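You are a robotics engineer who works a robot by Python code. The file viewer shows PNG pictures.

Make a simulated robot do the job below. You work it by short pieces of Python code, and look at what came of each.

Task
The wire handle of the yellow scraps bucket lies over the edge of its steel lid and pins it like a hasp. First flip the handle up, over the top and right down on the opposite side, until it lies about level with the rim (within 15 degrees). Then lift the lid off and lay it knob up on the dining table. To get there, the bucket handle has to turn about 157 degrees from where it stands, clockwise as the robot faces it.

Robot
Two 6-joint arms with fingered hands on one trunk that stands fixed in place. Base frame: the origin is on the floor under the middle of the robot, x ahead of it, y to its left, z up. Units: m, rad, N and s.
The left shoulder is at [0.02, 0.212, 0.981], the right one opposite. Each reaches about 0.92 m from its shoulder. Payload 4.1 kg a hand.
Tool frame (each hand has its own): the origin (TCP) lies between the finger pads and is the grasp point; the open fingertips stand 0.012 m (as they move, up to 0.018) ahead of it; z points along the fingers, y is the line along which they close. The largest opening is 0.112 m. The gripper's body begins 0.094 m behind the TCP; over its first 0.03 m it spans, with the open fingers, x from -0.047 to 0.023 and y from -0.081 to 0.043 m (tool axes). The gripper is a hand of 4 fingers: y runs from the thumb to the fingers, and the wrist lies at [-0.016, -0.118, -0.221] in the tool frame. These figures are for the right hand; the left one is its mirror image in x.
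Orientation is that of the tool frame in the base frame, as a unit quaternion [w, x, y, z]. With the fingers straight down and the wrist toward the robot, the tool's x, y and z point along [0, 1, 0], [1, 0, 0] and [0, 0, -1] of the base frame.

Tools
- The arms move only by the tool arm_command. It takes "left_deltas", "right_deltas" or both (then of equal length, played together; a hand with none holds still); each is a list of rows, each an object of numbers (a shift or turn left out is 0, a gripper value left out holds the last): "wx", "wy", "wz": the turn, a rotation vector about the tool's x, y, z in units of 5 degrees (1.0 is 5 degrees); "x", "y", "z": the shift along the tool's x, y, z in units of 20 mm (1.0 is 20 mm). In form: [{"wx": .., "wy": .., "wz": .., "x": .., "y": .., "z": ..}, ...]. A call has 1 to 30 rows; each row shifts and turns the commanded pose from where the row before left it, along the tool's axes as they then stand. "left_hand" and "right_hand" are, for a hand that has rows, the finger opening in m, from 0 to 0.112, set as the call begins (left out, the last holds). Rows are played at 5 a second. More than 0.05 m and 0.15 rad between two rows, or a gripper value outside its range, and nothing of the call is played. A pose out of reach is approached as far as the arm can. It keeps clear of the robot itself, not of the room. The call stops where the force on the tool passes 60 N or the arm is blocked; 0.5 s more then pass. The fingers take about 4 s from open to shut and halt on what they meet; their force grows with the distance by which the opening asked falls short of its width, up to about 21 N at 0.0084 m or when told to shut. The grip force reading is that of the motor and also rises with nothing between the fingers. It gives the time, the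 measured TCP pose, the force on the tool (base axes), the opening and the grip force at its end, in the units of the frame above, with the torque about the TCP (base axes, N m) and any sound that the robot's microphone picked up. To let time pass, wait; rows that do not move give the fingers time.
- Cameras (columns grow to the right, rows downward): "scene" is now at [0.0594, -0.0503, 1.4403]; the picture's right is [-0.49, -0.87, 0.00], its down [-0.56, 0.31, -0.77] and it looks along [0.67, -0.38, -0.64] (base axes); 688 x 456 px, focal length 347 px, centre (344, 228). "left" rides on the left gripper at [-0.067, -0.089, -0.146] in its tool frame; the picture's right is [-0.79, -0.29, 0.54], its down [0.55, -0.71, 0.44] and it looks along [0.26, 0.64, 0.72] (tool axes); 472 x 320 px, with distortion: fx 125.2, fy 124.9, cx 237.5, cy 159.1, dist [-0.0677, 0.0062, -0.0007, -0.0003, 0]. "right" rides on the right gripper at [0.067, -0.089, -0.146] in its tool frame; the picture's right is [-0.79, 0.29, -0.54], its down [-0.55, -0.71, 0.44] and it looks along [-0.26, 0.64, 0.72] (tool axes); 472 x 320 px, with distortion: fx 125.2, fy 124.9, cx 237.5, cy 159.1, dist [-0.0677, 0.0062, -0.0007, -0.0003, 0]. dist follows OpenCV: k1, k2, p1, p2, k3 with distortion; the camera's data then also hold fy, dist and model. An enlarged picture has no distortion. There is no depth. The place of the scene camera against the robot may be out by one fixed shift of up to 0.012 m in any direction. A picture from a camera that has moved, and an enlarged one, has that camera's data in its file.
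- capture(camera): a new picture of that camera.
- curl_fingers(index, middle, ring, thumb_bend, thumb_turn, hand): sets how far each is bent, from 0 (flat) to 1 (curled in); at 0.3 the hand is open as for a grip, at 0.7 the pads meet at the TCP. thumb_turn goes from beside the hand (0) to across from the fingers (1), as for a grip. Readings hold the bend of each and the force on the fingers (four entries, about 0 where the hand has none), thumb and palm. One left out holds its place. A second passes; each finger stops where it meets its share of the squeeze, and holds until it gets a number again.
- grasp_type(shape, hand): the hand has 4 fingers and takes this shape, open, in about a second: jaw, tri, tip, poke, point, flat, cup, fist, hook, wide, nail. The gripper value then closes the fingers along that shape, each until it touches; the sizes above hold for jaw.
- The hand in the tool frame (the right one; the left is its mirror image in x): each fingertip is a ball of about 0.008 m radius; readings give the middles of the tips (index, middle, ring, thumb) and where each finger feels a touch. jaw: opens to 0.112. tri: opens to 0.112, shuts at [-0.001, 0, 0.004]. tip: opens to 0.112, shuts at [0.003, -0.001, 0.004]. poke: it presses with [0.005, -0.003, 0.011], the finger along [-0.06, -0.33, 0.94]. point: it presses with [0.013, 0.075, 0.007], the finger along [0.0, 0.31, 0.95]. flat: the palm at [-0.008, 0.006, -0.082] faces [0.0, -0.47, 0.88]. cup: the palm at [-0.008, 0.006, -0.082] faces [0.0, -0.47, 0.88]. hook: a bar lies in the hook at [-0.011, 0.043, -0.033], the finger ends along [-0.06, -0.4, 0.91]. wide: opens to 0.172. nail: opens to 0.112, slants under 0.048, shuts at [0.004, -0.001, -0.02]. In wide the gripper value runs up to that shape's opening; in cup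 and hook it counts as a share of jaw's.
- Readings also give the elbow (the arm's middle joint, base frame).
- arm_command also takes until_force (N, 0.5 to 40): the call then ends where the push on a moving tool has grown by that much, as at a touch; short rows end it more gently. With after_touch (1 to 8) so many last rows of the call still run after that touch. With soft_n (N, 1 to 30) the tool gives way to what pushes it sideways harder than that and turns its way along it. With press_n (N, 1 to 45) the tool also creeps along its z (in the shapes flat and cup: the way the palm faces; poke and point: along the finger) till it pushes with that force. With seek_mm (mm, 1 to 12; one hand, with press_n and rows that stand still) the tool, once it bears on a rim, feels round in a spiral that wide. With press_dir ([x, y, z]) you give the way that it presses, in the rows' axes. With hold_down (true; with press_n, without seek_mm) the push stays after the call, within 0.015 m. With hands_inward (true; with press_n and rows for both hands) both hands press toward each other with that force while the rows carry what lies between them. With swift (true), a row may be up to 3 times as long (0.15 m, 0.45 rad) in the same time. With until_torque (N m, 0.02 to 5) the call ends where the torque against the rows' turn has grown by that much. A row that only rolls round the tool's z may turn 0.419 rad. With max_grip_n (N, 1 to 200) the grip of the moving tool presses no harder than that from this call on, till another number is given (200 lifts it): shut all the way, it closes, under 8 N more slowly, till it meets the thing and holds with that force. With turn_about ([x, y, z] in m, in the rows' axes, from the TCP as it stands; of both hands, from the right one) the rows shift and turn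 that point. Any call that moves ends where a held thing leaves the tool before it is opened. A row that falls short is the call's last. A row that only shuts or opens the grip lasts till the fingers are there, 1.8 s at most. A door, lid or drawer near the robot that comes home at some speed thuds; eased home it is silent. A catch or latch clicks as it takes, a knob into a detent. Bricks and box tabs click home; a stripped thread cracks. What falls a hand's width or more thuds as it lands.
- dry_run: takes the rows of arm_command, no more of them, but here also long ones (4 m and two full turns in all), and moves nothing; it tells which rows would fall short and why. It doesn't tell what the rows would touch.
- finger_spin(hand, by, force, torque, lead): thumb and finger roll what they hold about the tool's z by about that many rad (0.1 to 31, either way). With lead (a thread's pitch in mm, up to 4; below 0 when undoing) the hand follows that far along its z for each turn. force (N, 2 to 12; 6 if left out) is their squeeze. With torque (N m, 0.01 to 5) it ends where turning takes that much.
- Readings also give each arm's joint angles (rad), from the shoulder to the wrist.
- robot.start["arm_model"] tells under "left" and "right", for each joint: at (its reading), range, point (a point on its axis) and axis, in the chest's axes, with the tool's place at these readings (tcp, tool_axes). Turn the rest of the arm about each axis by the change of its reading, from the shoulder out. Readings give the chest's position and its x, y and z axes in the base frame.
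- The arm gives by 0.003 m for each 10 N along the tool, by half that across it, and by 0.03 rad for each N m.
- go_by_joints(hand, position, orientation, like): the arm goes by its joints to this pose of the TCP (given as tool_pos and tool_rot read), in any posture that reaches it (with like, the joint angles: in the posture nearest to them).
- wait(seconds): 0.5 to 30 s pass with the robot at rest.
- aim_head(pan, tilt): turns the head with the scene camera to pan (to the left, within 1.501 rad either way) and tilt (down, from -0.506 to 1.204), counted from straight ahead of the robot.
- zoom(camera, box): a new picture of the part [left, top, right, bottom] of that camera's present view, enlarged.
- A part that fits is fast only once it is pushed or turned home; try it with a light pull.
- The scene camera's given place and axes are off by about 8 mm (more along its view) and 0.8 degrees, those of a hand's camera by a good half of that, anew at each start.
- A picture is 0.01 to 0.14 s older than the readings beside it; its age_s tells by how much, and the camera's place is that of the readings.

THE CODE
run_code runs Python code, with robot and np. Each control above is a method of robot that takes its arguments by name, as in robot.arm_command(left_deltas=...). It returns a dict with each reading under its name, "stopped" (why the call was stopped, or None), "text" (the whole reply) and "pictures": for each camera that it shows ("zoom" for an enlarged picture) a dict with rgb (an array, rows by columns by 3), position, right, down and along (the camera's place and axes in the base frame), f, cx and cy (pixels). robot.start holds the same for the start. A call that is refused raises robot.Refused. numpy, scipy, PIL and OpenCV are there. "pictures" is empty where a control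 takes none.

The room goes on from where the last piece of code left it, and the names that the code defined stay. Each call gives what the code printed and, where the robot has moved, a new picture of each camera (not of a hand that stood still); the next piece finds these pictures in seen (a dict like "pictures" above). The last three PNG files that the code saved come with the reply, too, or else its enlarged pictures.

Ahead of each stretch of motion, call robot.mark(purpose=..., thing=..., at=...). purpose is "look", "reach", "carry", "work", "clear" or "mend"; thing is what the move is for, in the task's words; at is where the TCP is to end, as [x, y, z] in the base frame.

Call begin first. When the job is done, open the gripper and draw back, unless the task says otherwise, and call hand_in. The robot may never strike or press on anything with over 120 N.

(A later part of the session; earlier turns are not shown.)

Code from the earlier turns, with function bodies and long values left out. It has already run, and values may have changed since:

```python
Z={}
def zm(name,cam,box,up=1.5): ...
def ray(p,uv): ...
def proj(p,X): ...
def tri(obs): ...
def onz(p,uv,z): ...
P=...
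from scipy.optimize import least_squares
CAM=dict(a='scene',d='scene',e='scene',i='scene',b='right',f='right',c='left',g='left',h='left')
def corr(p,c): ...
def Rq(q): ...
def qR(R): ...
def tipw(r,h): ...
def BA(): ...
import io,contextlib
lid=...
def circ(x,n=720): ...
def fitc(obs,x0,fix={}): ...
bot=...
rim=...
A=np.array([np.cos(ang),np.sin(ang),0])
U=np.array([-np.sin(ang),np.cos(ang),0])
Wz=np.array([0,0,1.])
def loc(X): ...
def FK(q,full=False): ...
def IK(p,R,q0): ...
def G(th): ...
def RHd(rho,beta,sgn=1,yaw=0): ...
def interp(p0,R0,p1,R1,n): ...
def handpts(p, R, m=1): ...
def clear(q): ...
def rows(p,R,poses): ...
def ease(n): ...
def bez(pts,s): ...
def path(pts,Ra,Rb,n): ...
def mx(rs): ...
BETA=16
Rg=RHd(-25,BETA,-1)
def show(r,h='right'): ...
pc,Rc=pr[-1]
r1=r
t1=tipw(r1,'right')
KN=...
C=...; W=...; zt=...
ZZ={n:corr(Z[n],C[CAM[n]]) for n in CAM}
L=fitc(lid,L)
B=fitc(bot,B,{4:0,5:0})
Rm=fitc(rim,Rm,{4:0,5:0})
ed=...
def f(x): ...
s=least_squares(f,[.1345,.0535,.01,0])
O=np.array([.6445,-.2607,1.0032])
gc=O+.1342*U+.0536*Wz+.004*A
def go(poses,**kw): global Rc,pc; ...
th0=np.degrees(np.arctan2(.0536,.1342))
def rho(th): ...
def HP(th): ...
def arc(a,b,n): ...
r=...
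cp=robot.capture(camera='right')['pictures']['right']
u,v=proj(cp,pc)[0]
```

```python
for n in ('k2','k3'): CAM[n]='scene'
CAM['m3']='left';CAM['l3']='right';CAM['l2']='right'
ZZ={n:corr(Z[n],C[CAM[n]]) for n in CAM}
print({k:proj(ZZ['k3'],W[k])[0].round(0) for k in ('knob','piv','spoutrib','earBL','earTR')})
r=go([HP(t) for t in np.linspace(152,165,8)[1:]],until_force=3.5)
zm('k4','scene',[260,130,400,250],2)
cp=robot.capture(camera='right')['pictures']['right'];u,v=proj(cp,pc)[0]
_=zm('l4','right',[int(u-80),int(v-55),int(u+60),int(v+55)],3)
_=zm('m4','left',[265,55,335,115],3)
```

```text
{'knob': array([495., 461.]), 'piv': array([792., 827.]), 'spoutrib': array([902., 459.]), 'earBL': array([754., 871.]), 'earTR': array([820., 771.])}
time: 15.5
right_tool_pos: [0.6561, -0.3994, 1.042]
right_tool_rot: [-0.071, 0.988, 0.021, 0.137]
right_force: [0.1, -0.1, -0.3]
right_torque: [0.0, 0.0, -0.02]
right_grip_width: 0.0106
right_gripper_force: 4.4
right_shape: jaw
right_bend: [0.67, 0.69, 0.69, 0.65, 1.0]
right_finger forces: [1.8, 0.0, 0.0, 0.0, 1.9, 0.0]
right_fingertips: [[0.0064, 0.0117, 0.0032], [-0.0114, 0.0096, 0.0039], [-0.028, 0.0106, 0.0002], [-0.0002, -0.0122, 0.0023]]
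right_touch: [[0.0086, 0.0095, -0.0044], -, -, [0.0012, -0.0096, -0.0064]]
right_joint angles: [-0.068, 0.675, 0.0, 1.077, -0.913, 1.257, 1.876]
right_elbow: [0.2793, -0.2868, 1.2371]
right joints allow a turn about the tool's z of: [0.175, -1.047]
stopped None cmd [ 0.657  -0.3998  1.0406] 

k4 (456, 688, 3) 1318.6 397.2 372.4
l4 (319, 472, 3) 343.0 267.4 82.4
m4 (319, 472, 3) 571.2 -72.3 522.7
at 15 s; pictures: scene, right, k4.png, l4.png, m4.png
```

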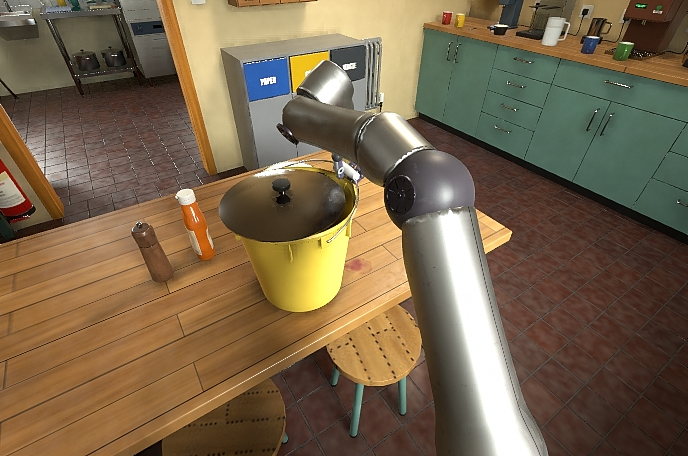

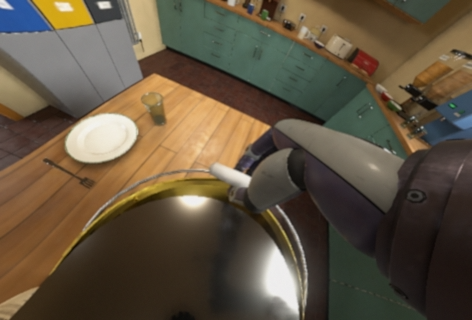

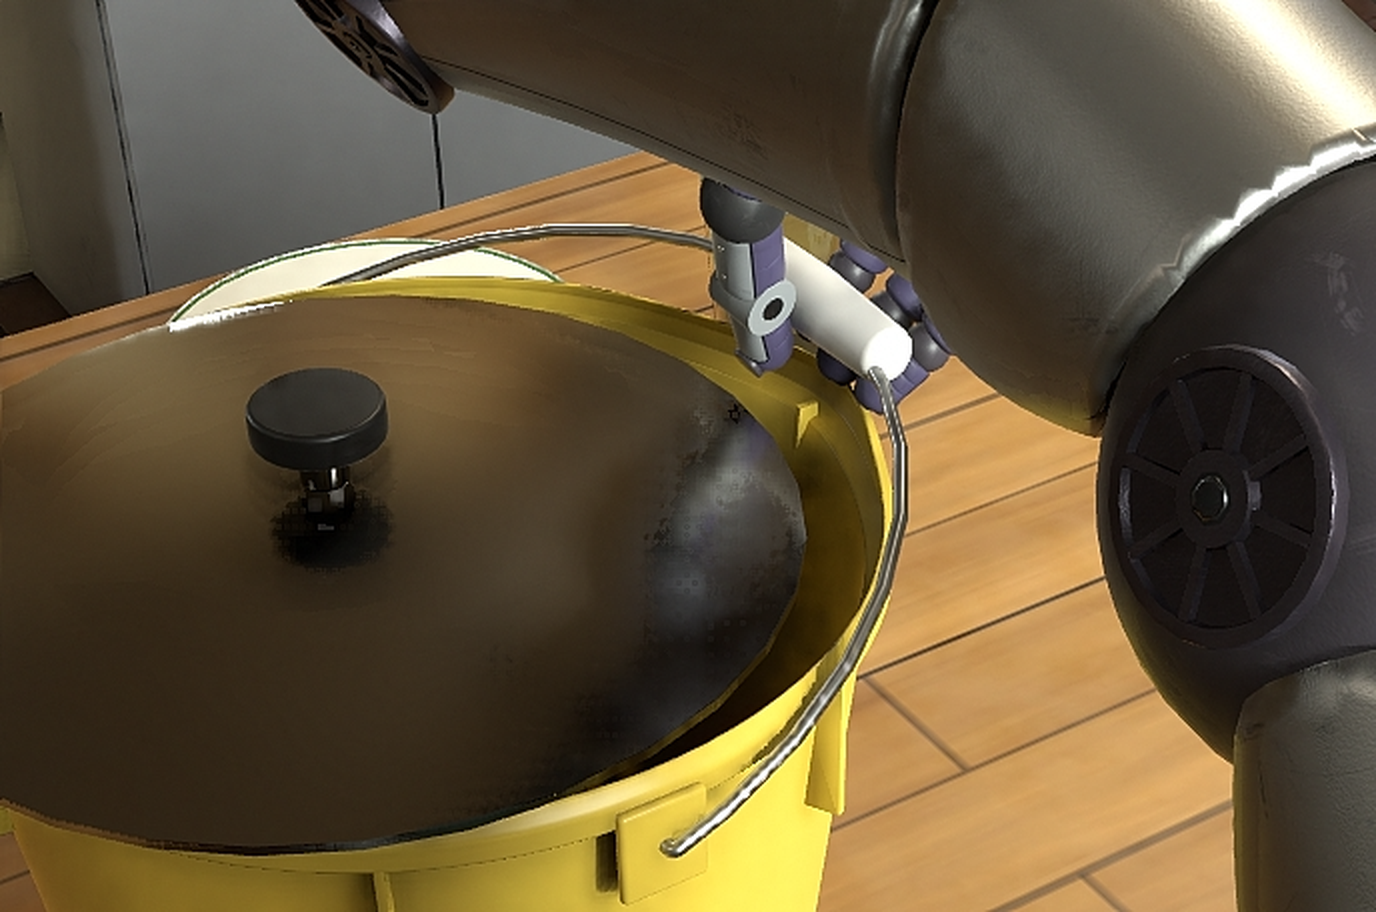

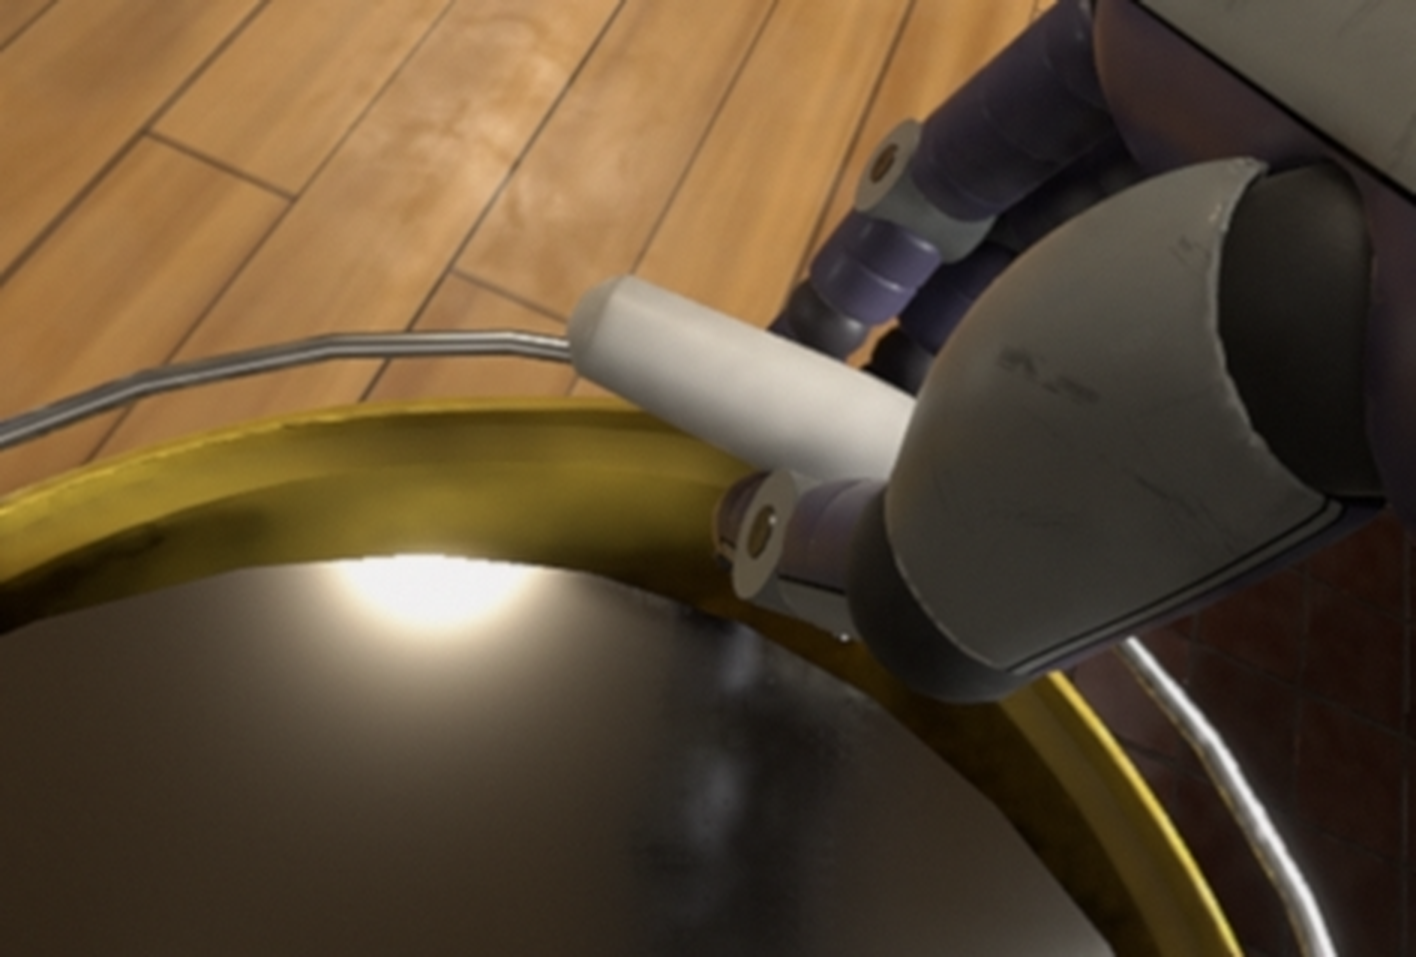

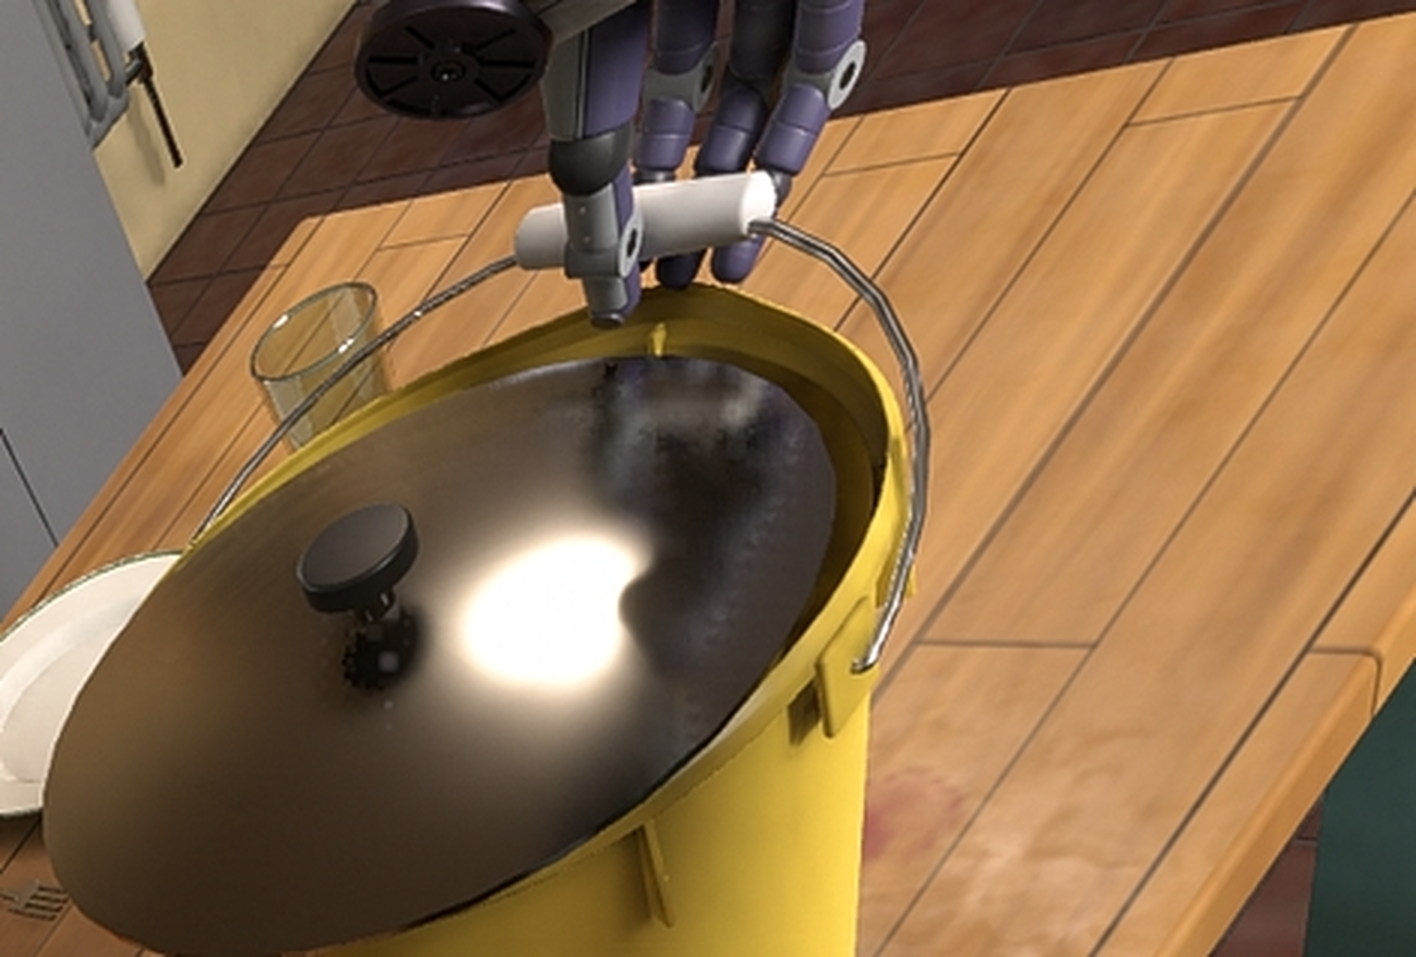

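```python
r=go([(pc,Rc)],right_hand=.034)
def looks(t):
    zm('k'+t,'scene',[260,130,400,250],2);CAM['k'+t]='scene'
    _=zm('l'+t,'right',[160,130,300,240],3);CAM['l'+t]='right'
    _=zm('m'+t,'left',[265,55,335,115],3);CAM['m'+t]='left'
    for n in 'klm': ZZ[n+t]=corr(Z[n+t],C[CAM[n+t]])
looks('5')
```

```text
time: 17.2
right_tool_pos: [0.6559, -0.3997, 1.0421]
right_tool_rot: [-0.071, 0.988, 0.021, 0.137]
right_force: [0.3, 0.0, -0.3]
right_mean force: [0.02, -0.27, -0.53]
right_torque: [0.02, 0.01, 0.03]
right_grip_width: 0.036
right_gripper_force: 0.0
right_shape: jaw
right_bend: [0.58, 0.57, 0.58, 0.57, 1.0]
right_finger forces: [0.0, 0.7, 0.1, 0.0, 0.0, 0.0]
right_fingertips: [[0.0087, 0.0252, 0.0037], [-0.0103, 0.0254, 0.0044], [-0.0306, 0.0245, -0.001], [0.0001, -0.0254, 0.0034]]
right_touch: [-, [-0.0111, 0.0187, 0.0047], -, -]
right_joint angles: [-0.068, 0.675, 0.0, 1.077, -0.911, 1.257, 1.876]
right_elbow: [0.2793, -0.2868, 1.2371]
right joints allow a turn about the tool's z of: [0.175, -1.047]
stopped None cmd [ 0.657  -0.3998  1.0406] 

k5 (456, 688, 3) 1318.6 397.2 372.4
l5 (319, 472, 3) 343.9 258.5 82.4
m5 (319, 472, 3) 571.2 -72.3 522.7
at 17 s; pictures: scene, right, k5.png, l5.png, m5.png
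```

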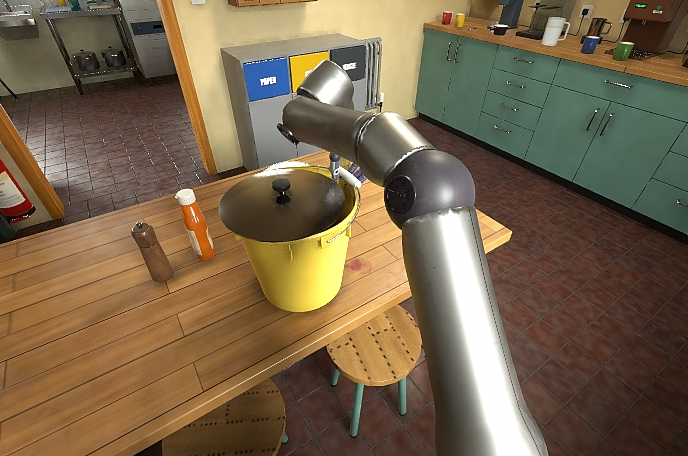

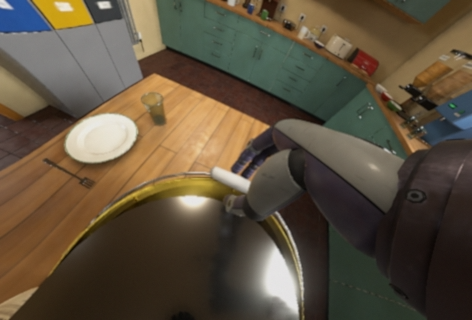

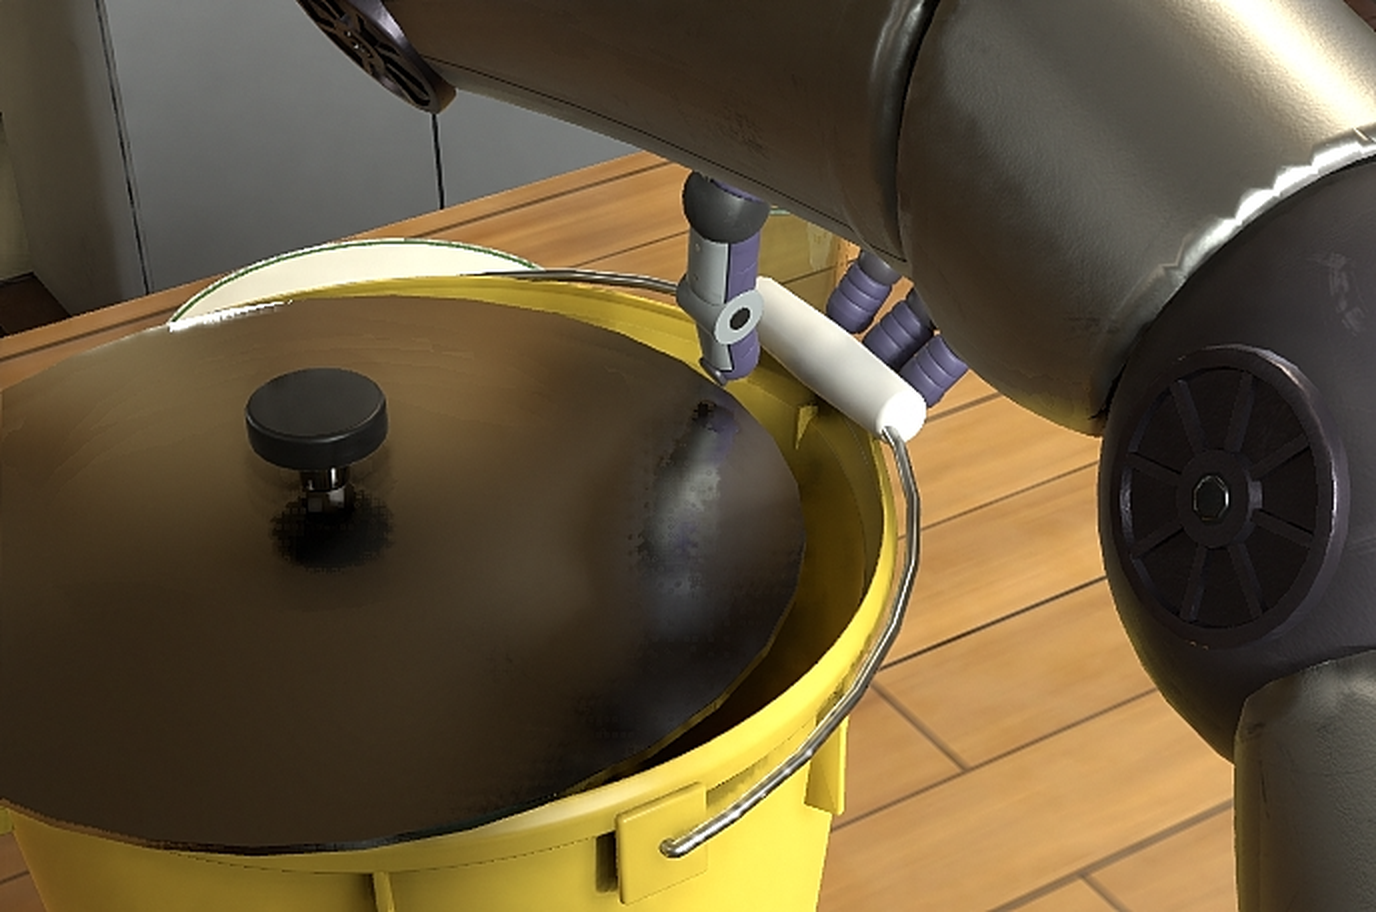

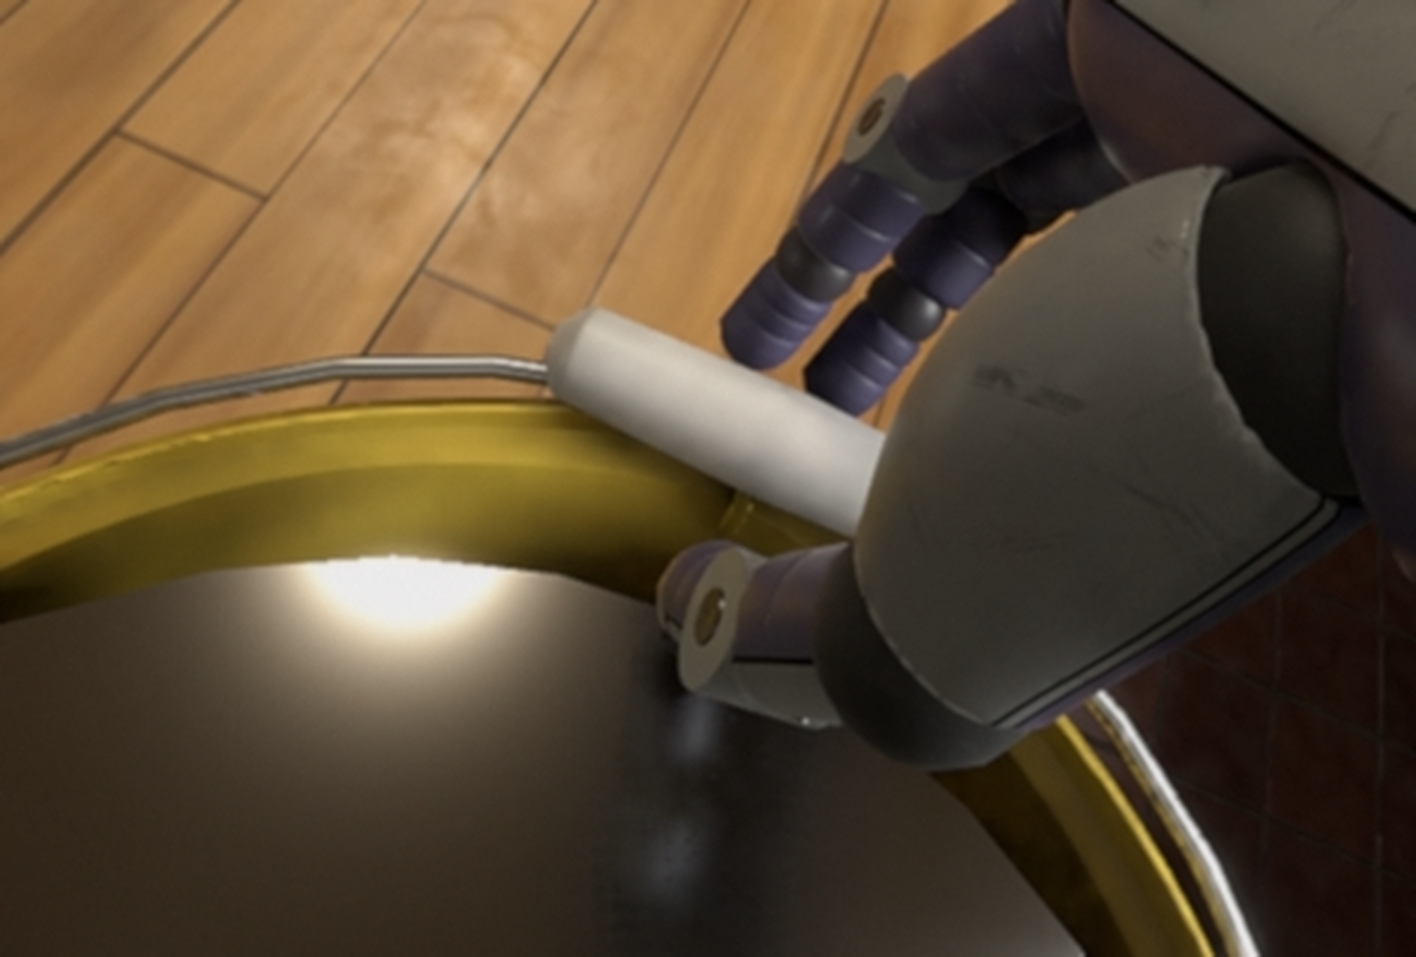

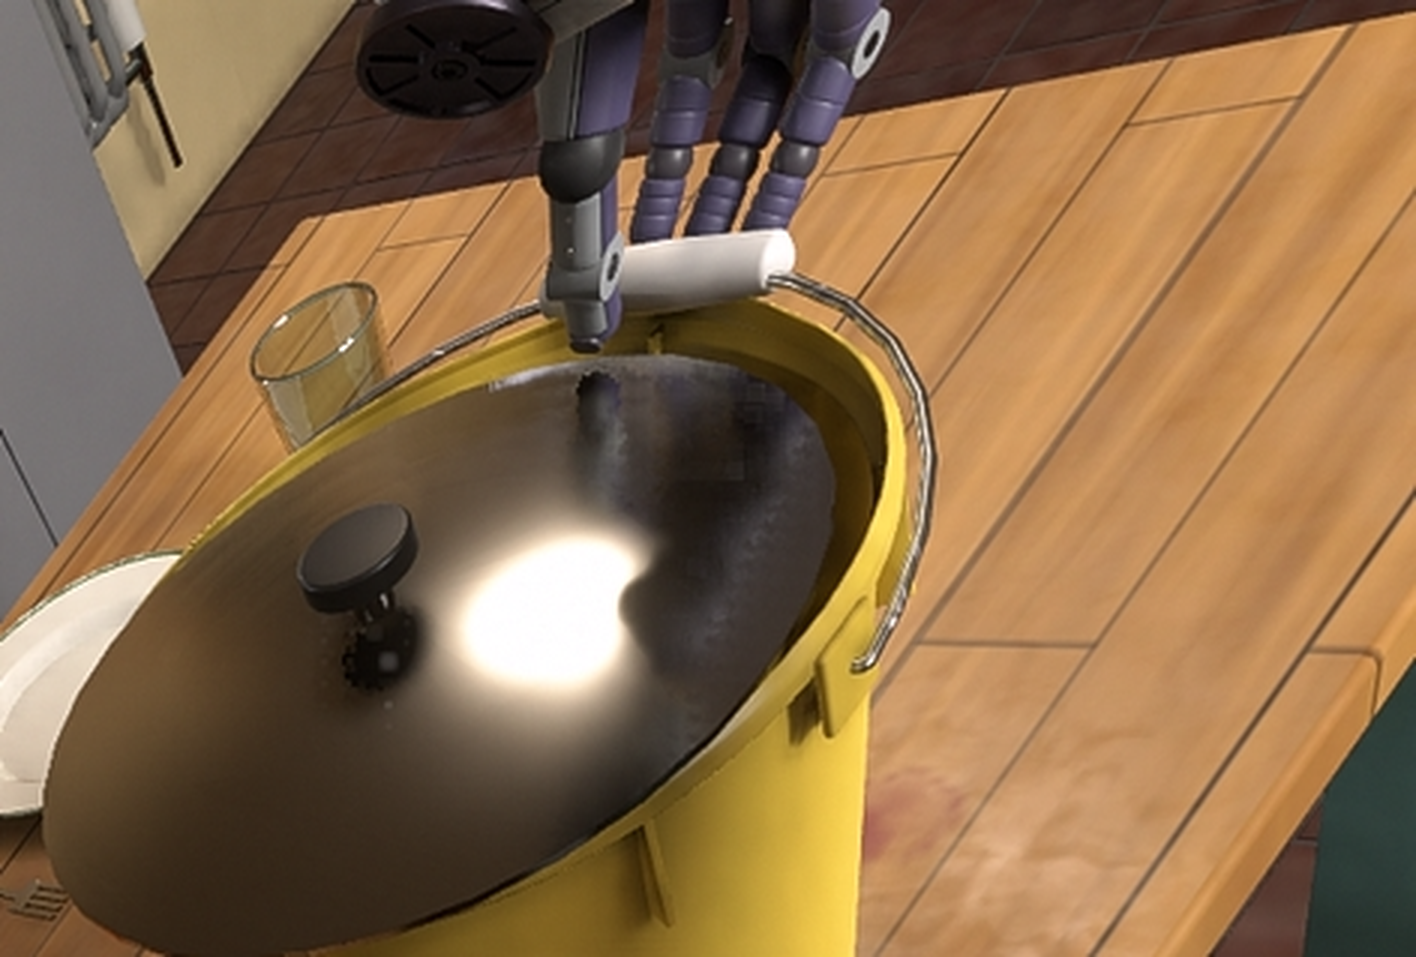

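```python
def tri2(obs):
    A_=np.zeros((3,3));b=np.zeros(3)
    for n,uv in obs.items():
        o,d=ray(ZZ[n],uv);M_=np.eye(3)-np.outer(d,d);A_+=M_;b+=M_@o
    X=np.linalg.solve(A_,b)
    return X,[round(1000*float(np.linalg.norm(np.cross(X-ray(ZZ[n],uv)[0],ray(ZZ[n],uv)[1]))),1) for n,uv in obs.items()]
print(tri2(dict(k5=(316,405),m5=(355,545))),onz(ZZ['k5'],(316,405),1.068))
w1=tri2(dict(k5=(888,431),m5=(772,280)));print(w1,loc(w1[0]))
def Rdown(yaw):
    a=np.radians(yaw);y=np.array([np.cos(a),np.sin(a),0]);z=np.array([0,0,-1.]);return np.stack([np.cross(y,z),y,z],1)
Rk=Rdown(-38);kn=onz(ZZ['k5'],(316,405),1.068)
pk=kn+[0,0,.036]
ps=[(pc,Rc)]*3+path([pc,pc+[-.008,-.004,.07],[.635,-.31,1.125],pk],Rc,Rk,14)
q=np.array(r['right_joint angles'])
for p,R in ps[2:]:
    q,e=IK(p,R,q);print(p.round(3),(p+R@[0,-.04,.003]).round(3),q.round(2),round(e,4))
print(mx(rows(pc,Rc,ps)),robot.dry_run(right_deltas=rows(pc,Rc,ps))['text'])
```

```text
(array([ 0.6473, -0.242 ,  1.0666]), [0.3, 0.3]) [ 0.6446 -0.2411  1.068 ]
(array([ 0.6144, -0.4058,  1.0243]), [0.2, 0.2]) [-0.0389 -0.143   0.0211]
[ 0.657 -0.4    1.041] [ 0.655 -0.36   1.043] [-0.07  0.68  0.    1.07 -0.91  1.26  1.87] 0.0
[ 0.657 -0.4    1.043] [ 0.655 -0.36   1.046] [-0.07  0.68  0.    1.06 -0.91  1.26  1.86] 0.0
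[ 0.656 -0.4    1.051] [ 0.652 -0.36   1.053] [-0.07  0.67  0.    1.05 -0.91  1.27  1.81] 0.0
[ 0.654 -0.398  1.062] [ 0.649 -0.358  1.063] [-0.08  0.67  0.    1.03 -0.9   1.28  1.75] 0.0
[ 0.652 -0.392  1.074] [ 0.644 -0.353  1.075] [-0.1   0.66  0.    1.01 -0.9   1.29  1.67] 0.0
[ 0.649 -0.382  1.087] [ 0.638 -0.344  1.087] [-0.12  0.64  0.    1.   -0.9   1.29  1.58] 0.0
[ 0.647 -0.367  1.098] [ 0.632 -0.33   1.098] [-0.15  0.63  0.    1.01 -0.91  1.29  1.5 ] 0.0
[ 0.644 -0.348  1.106] [ 0.626 -0.312  1.105] [-0.19  0.62  0.    1.03 -0.91  1.29  1.43] 0.0
[ 0.642 -0.326  1.111] [ 0.621 -0.292  1.109] [-0.23  0.61  0.    1.05 -0.91  1.28  1.37] 0.0
[ 0.641 -0.303  1.113] [ 0.617 -0.271  1.11 ] [-0.26  0.61  0.    1.08 -0.92  1.27  1.32] 0.0
[ 0.641 -0.282  1.112] [ 0.614 -0.252  1.109] [-0.29  0.61  0.    1.1  -0.92  1.25  1.27] 0.0
[ 0.642 -0.264  1.11 ] [ 0.613 -0.237  1.107] [-0.32  0.62  0.    1.11 -0.92  1.24  1.23] 0.0
[ 0.643 -0.251  1.107] [ 0.613 -0.225  1.104] [-0.33  0.62  0.    1.11 -0.92  1.23  1.2 ] 0.0
[ 0.644 -0.244  1.105] [ 0.613 -0.219  1.102] [-0.34  0.63  0.    1.12 -0.92  1.22  1.18] 0.0
[ 0.645 -0.241  1.104] [ 0.613 -0.216  1.101] [-0.35  0.63  0.    1.12 -0.92  1.22  1.17] 0.0
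(np.float64(0.022847797303837944), np.float64(0.10203354818710045)) every row is in reach
right fingertips at the last pose, as now bent (base frame): [[0.668, -0.249, 1.101], [0.657, -0.265, 1.101], [0.644, -0.28, 1.105], [0.624, -0.225, 1.102]]
at 17 s; pictures: scene
```

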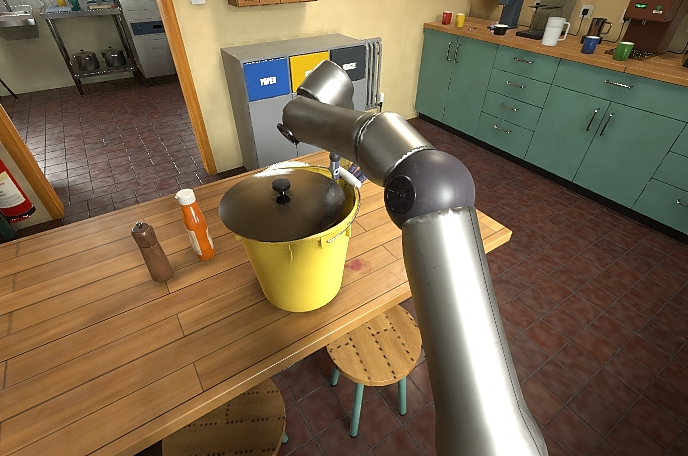

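```python
robot.mark(purpose='reach',thing='knob of the steel lid',at=pk.tolist())
r=go(ps,right_hand=.064);r6=r
zm('k6','scene',[220,130,400,260],2);CAM['k6']='scene'
zm('l6','right',[130,110,300,250],3);CAM['l6']='right'
zm('m6','left',[255,55,335,125],3);CAM['m6']='left'
for n in 'klm': ZZ[n+'6']=corr(Z[n+'6'],C[CAM[n+'6']])
```

```text
time: 21.7
right_tool_pos: [0.6434, -0.2416, 1.1046]
right_tool_rot: [0.0, 0.898, 0.44, -0.002]
right_force: [0.4, -0.7, 0.5]
right_torque: [0.03, 0.0, 0.06]
right_grip_width: 0.0624
right_gripper_force: 0.1
right_shape: jaw
right_bend: [0.47, 0.47, 0.47, 0.48, 1.0]
right_finger forces: [0.1, 0.0, 0.0, 0.0, 0.1, 0.0]
right_fingertips: [[0.0098, 0.0391, 0.0047], [-0.011, 0.0397, 0.0043], [-0.0329, 0.0393, 0.0005], [-0.0006, -0.0403, 0.0031]]
right_joint angles: [-0.347, 0.627, 0.0, 1.126, -0.916, 1.218, 1.169]
right_elbow: [0.2544, -0.229, 1.2738]
right joints allow a turn about the tool's z of: [0.524, -1.396]
stopped None cmd [ 0.6446 -0.2411  1.104 ] 

k6 (456, 688, 3) 1217.1 463.3 343.8
l6 (319, 472, 3) 261.8 290.0 109.3
m6 (319, 472, 3) 497.6 -12.1 455.3
at 22 s; pictures: scene, right, k6.png, l6.png, m6.png
```

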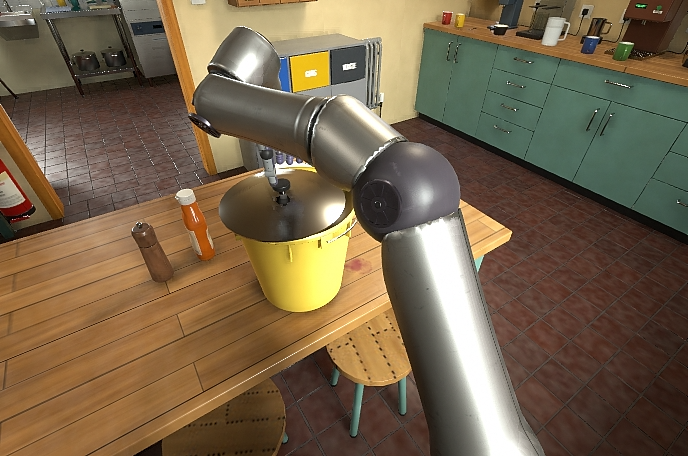

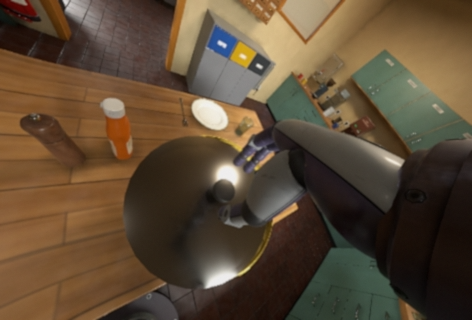

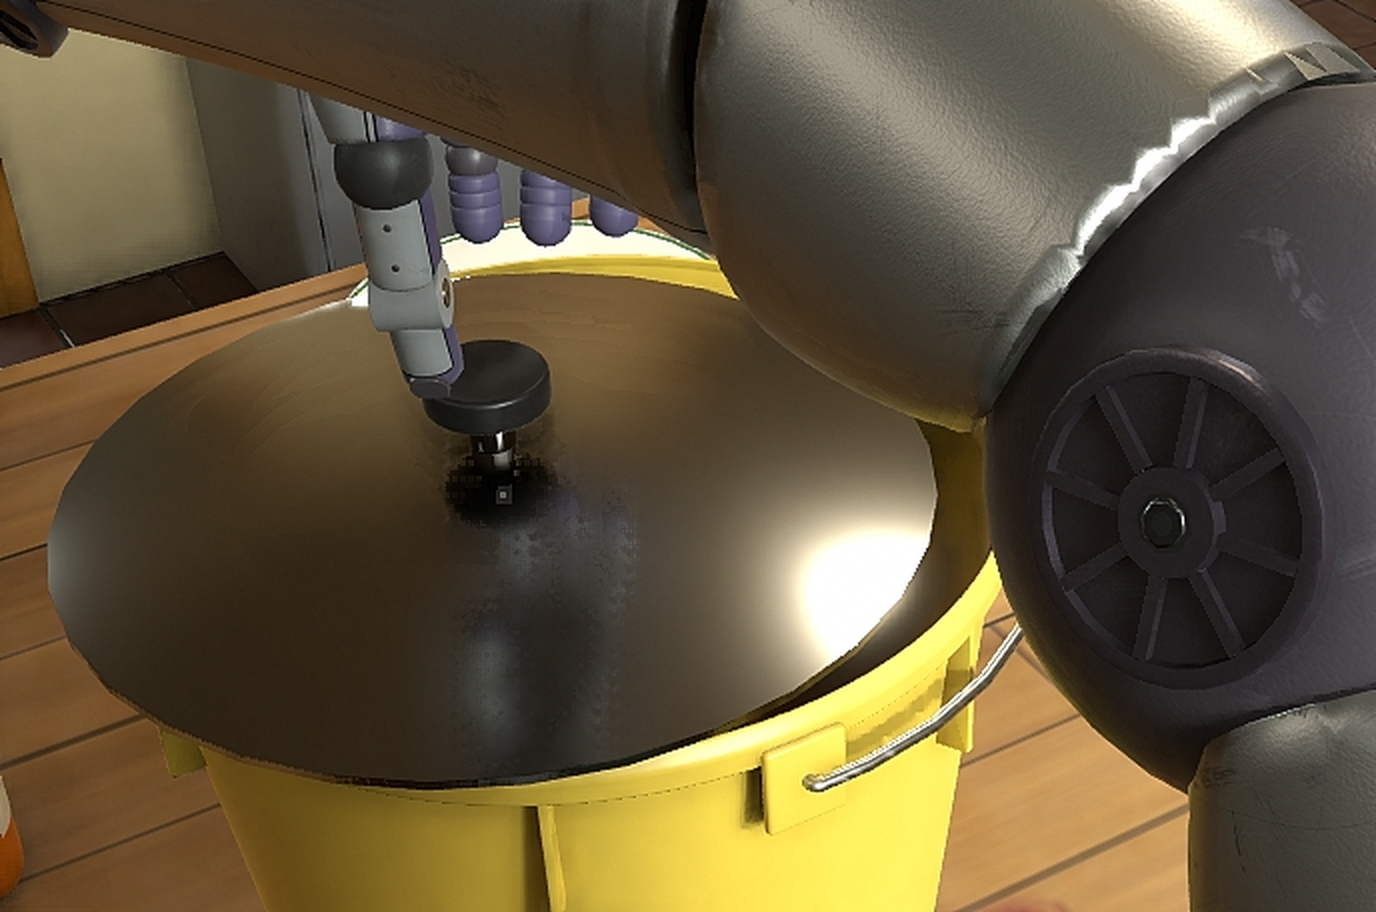

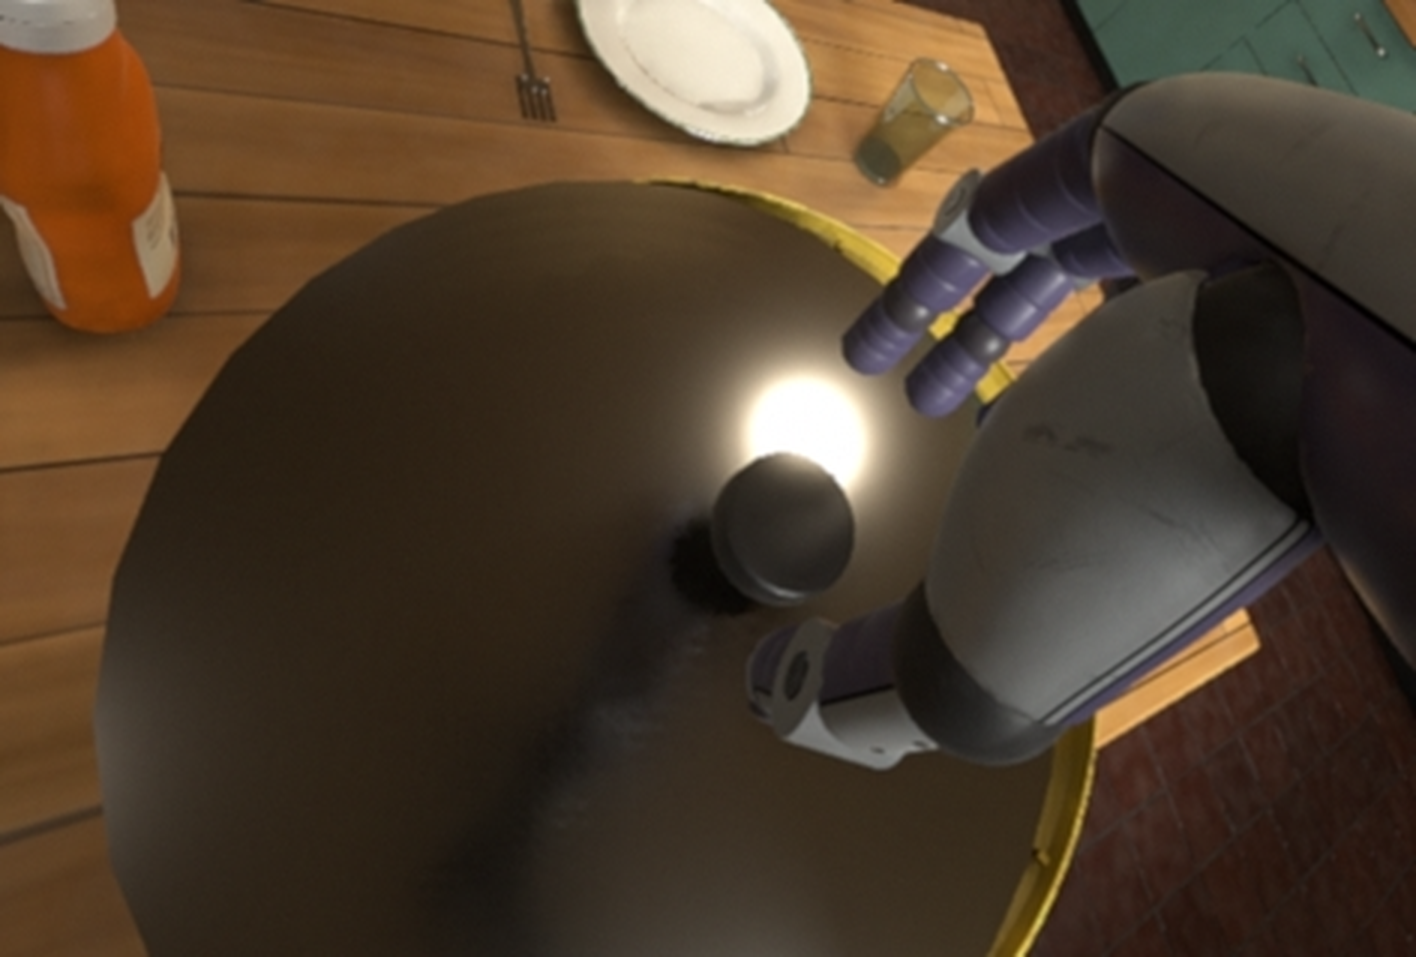

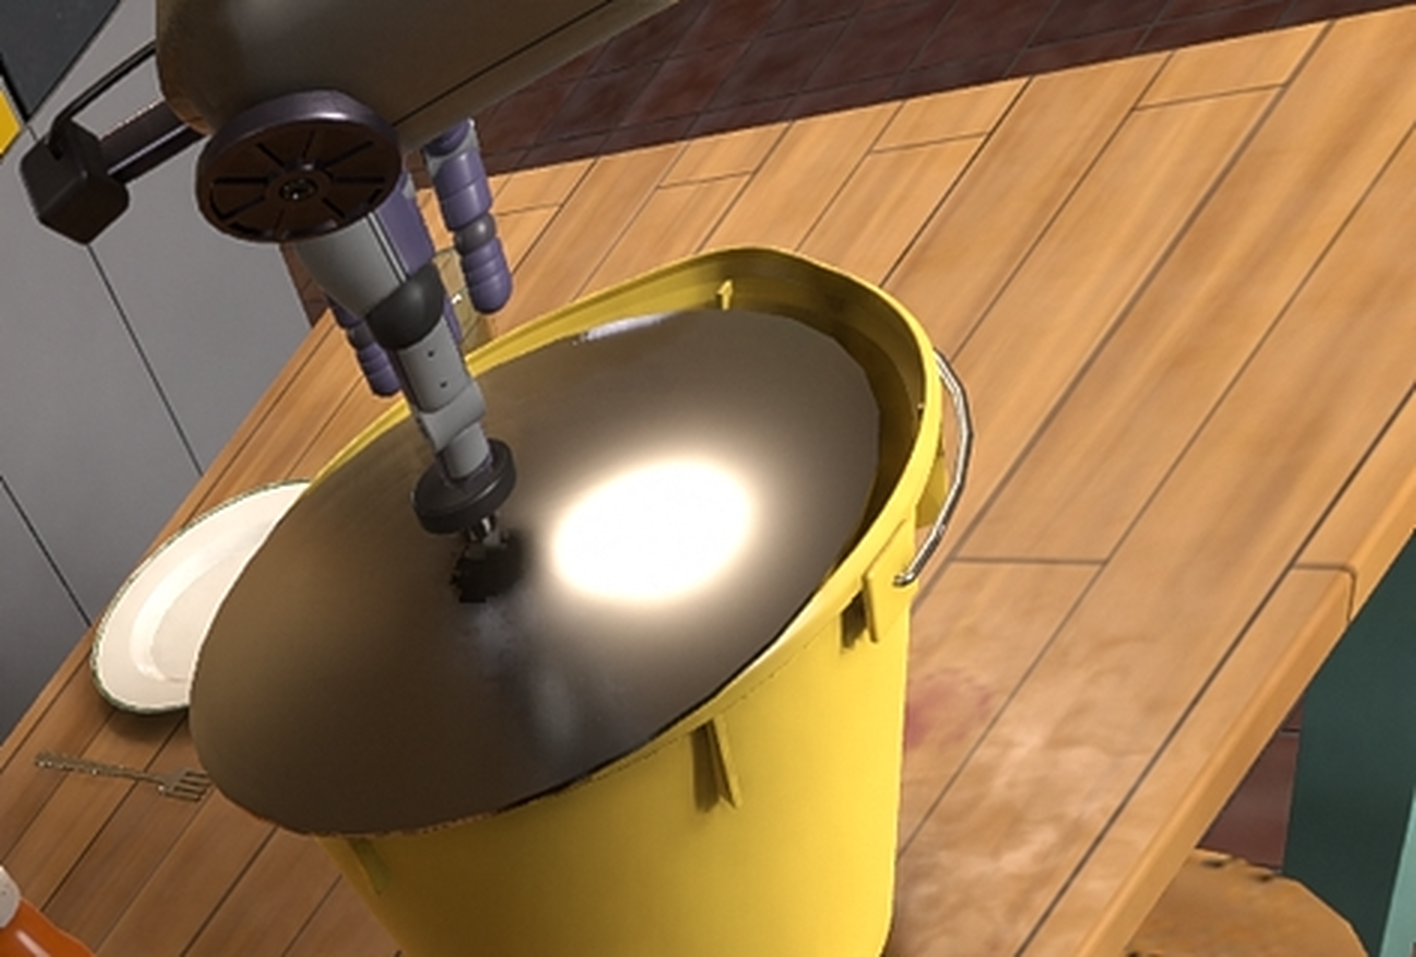

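```python
pv=tri2(dict(k5=(673,851),m5=(868,667)));print('piv',pv)
def fitth(obs,th):
    def f(x):
        t=np.radians(x[0]);ph=np.linspace(0,np.pi,1500);Oc=pv[0]+A*x[2]
        pts=Oc-np.outer(np.cos(ph),A)*x[2]+np.outer(np.sin(ph),np.cos(t)*U+np.sin(t)*Wz)*x[1];r=[]
        for v in obs:
            for uv in obs[v]:
                o,d=ray(ZZ[v],uv);r.append(np.linalg.norm(np.cross(pts-o,d),axis=1).min())
        return np.r_[r,(x[1]-.145)*1,(x[2]-.143)*1]*1000
    s=least_squares(f,[th,.145,.143],x_scale=[1,.002,.002],diff_step=1e-3);print(s.x,s.fun.round(1))
fitth(dict(k5=[(740,812),(800,758),(860,690),(900,610),(914,520),(905,460),(600,277),(500,272)],m5=[(900,610),(925,520),(933,455),(910,370),(860,312),(480,330),(400,380)]),170)
fitth(dict(k6=[(870,762),(930,730),(980,685),(1018,632)],m6=[(940,535),(962,480),(968,430),(955,385),(940,355)]),180)
k_=tri2(dict(k5=(316,405),m5=(355,545),l6=(790,521)));print(k_)
for uv in [(726,521),(855,521),(790,452),(790,590)]: print(np.linalg.norm(onz(ZZ['l6'],uv,k_[0][2])-k_[0]))
```

```text
piv (array([ 0.5021, -0.2731,  1.0022]), [0.4, 0.4])
[169.5584   0.1465   0.1437] [0.9 0.5 1.1 0.8 0.3 0.7 0.3 2.  1.1 0.1 0.7 0.1 0.5 0.2 0.8 1.5 0.7]
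[182.7811   0.1458   0.1427] [ 0.2  0.8  0.4  0.2  0.7  0.4  0.3  0.2  1.1  0.8 -0.3]
(array([ 0.6461, -0.2415,  1.0675]), [0.4, 0.5, 0.5])
0.017485872666823346
0.020789656704574385
0.018924284335906892
0.01744619687688527
at 22 s; pictures: none, as the robot has not moved
```

```python
pg=np.array([.6476,-.2404,1.0635])
robot.mark(purpose='reach',thing='knob of the steel lid',at=pg.tolist())
r=go(path([pc,pg],Rc,Rk,6))
if not r['stopped'] and max(r['right_finger forces'])<1:
    r=go([(pc,Rc)],right_hand=.024,max_grip_n=16)
def looks(t,b1=[220,130,400,260],b3=[255,55,335,125]):
    zm('k'+t,'scene',b1,2);CAM['k'+t]='scene'
    zm('l'+t,'right',[160,130,300,240],3);CAM['l'+t]='right'
    zm('m'+t,'left',b3,3);CAM['m'+t]='left'
    for n in 'klm': ZZ[n+t]=corr(Z[n+t],C[CAM[n+t]])
looks('7')
```

```text
time: 23.3
right_tool_pos: [0.6476, -0.2399, 1.0639]
right_tool_rot: [0.0, 0.898, 0.44, -0.002]
right_force: [0.0, -0.2, -0.3]
right_torque: [0.01, 0.03, 0.02]
right_grip_width: 0.0624
right_gripper_force: 0.0
right_shape: jaw
right_bend: [0.47, 0.47, 0.47, 0.48, 1.0]
right_finger forces: [0.1, 0.0, 0.0, 0.0, 0.0, 0.1]
right_fingertips: [[0.0098, 0.0391, 0.0047], [-0.011, 0.0397, 0.0043], [-0.0329, 0.0393, 0.0005], [-0.0006, -0.0403, 0.0031]]
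right_joint angles: [-0.318, 0.618, 0.0, 1.278, -0.967, 1.112, 1.276]
right_elbow: [0.2511, -0.2376, 1.2703]
right joints allow a turn about the tool's z of: [0.698, -1.571]
stopped None cmd [ 0.6476 -0.2404  1.0635] 

time: 25.4
right_tool_pos: [0.6466, -0.2397, 1.0643]
right_tool_rot: [0.0, 0.898, 0.44, -0.001]
right_force: [-0.1, 0.2, -0.3]
right_mean force: [-0.09, 0.05, -0.06]
right_torque: [0.0, -0.02, 0.01]
right_grip_width: 0.0303
right_gripper_force: 11.1
right_shape: jaw
right_bend: [0.6, 0.59, 0.64, 0.58, 1.0]
right_finger forces: [6.0, 4.5, 0.0, 0.0, 9.8, 0.0]
right_fingertips: [[0.0085, 0.0204, 0.006], [-0.0114, 0.023, 0.0044], [-0.0297, 0.0164, -0.0005], [0.0, -0.0251, 0.0038]]
right_touch: [[0.0054, 0.0177, 0.0009], [-0.0088, 0.0179, 0.0015], -, [-0.0012, -0.0174, 0.0009]]
right_joint angles: [-0.318, 0.616, 0.0, 1.281, -0.967, 1.11, 1.279]
right_elbow: [0.2511, -0.2376, 1.2703]
right joints allow a turn about the tool's z of: [0.698, -1.571]
stopped None cmd [ 0.6476 -0.2404  1.0635] 

k7 (456, 688, 3) 1217.1 463.3 343.8
l7 (319, 472, 3) 343.9 258.5 82.4
m7 (319, 472, 3) 497.6 -12.1 455.3
at 25 s; pictures: scene, right, k7.png, l7.png, m7.png
```

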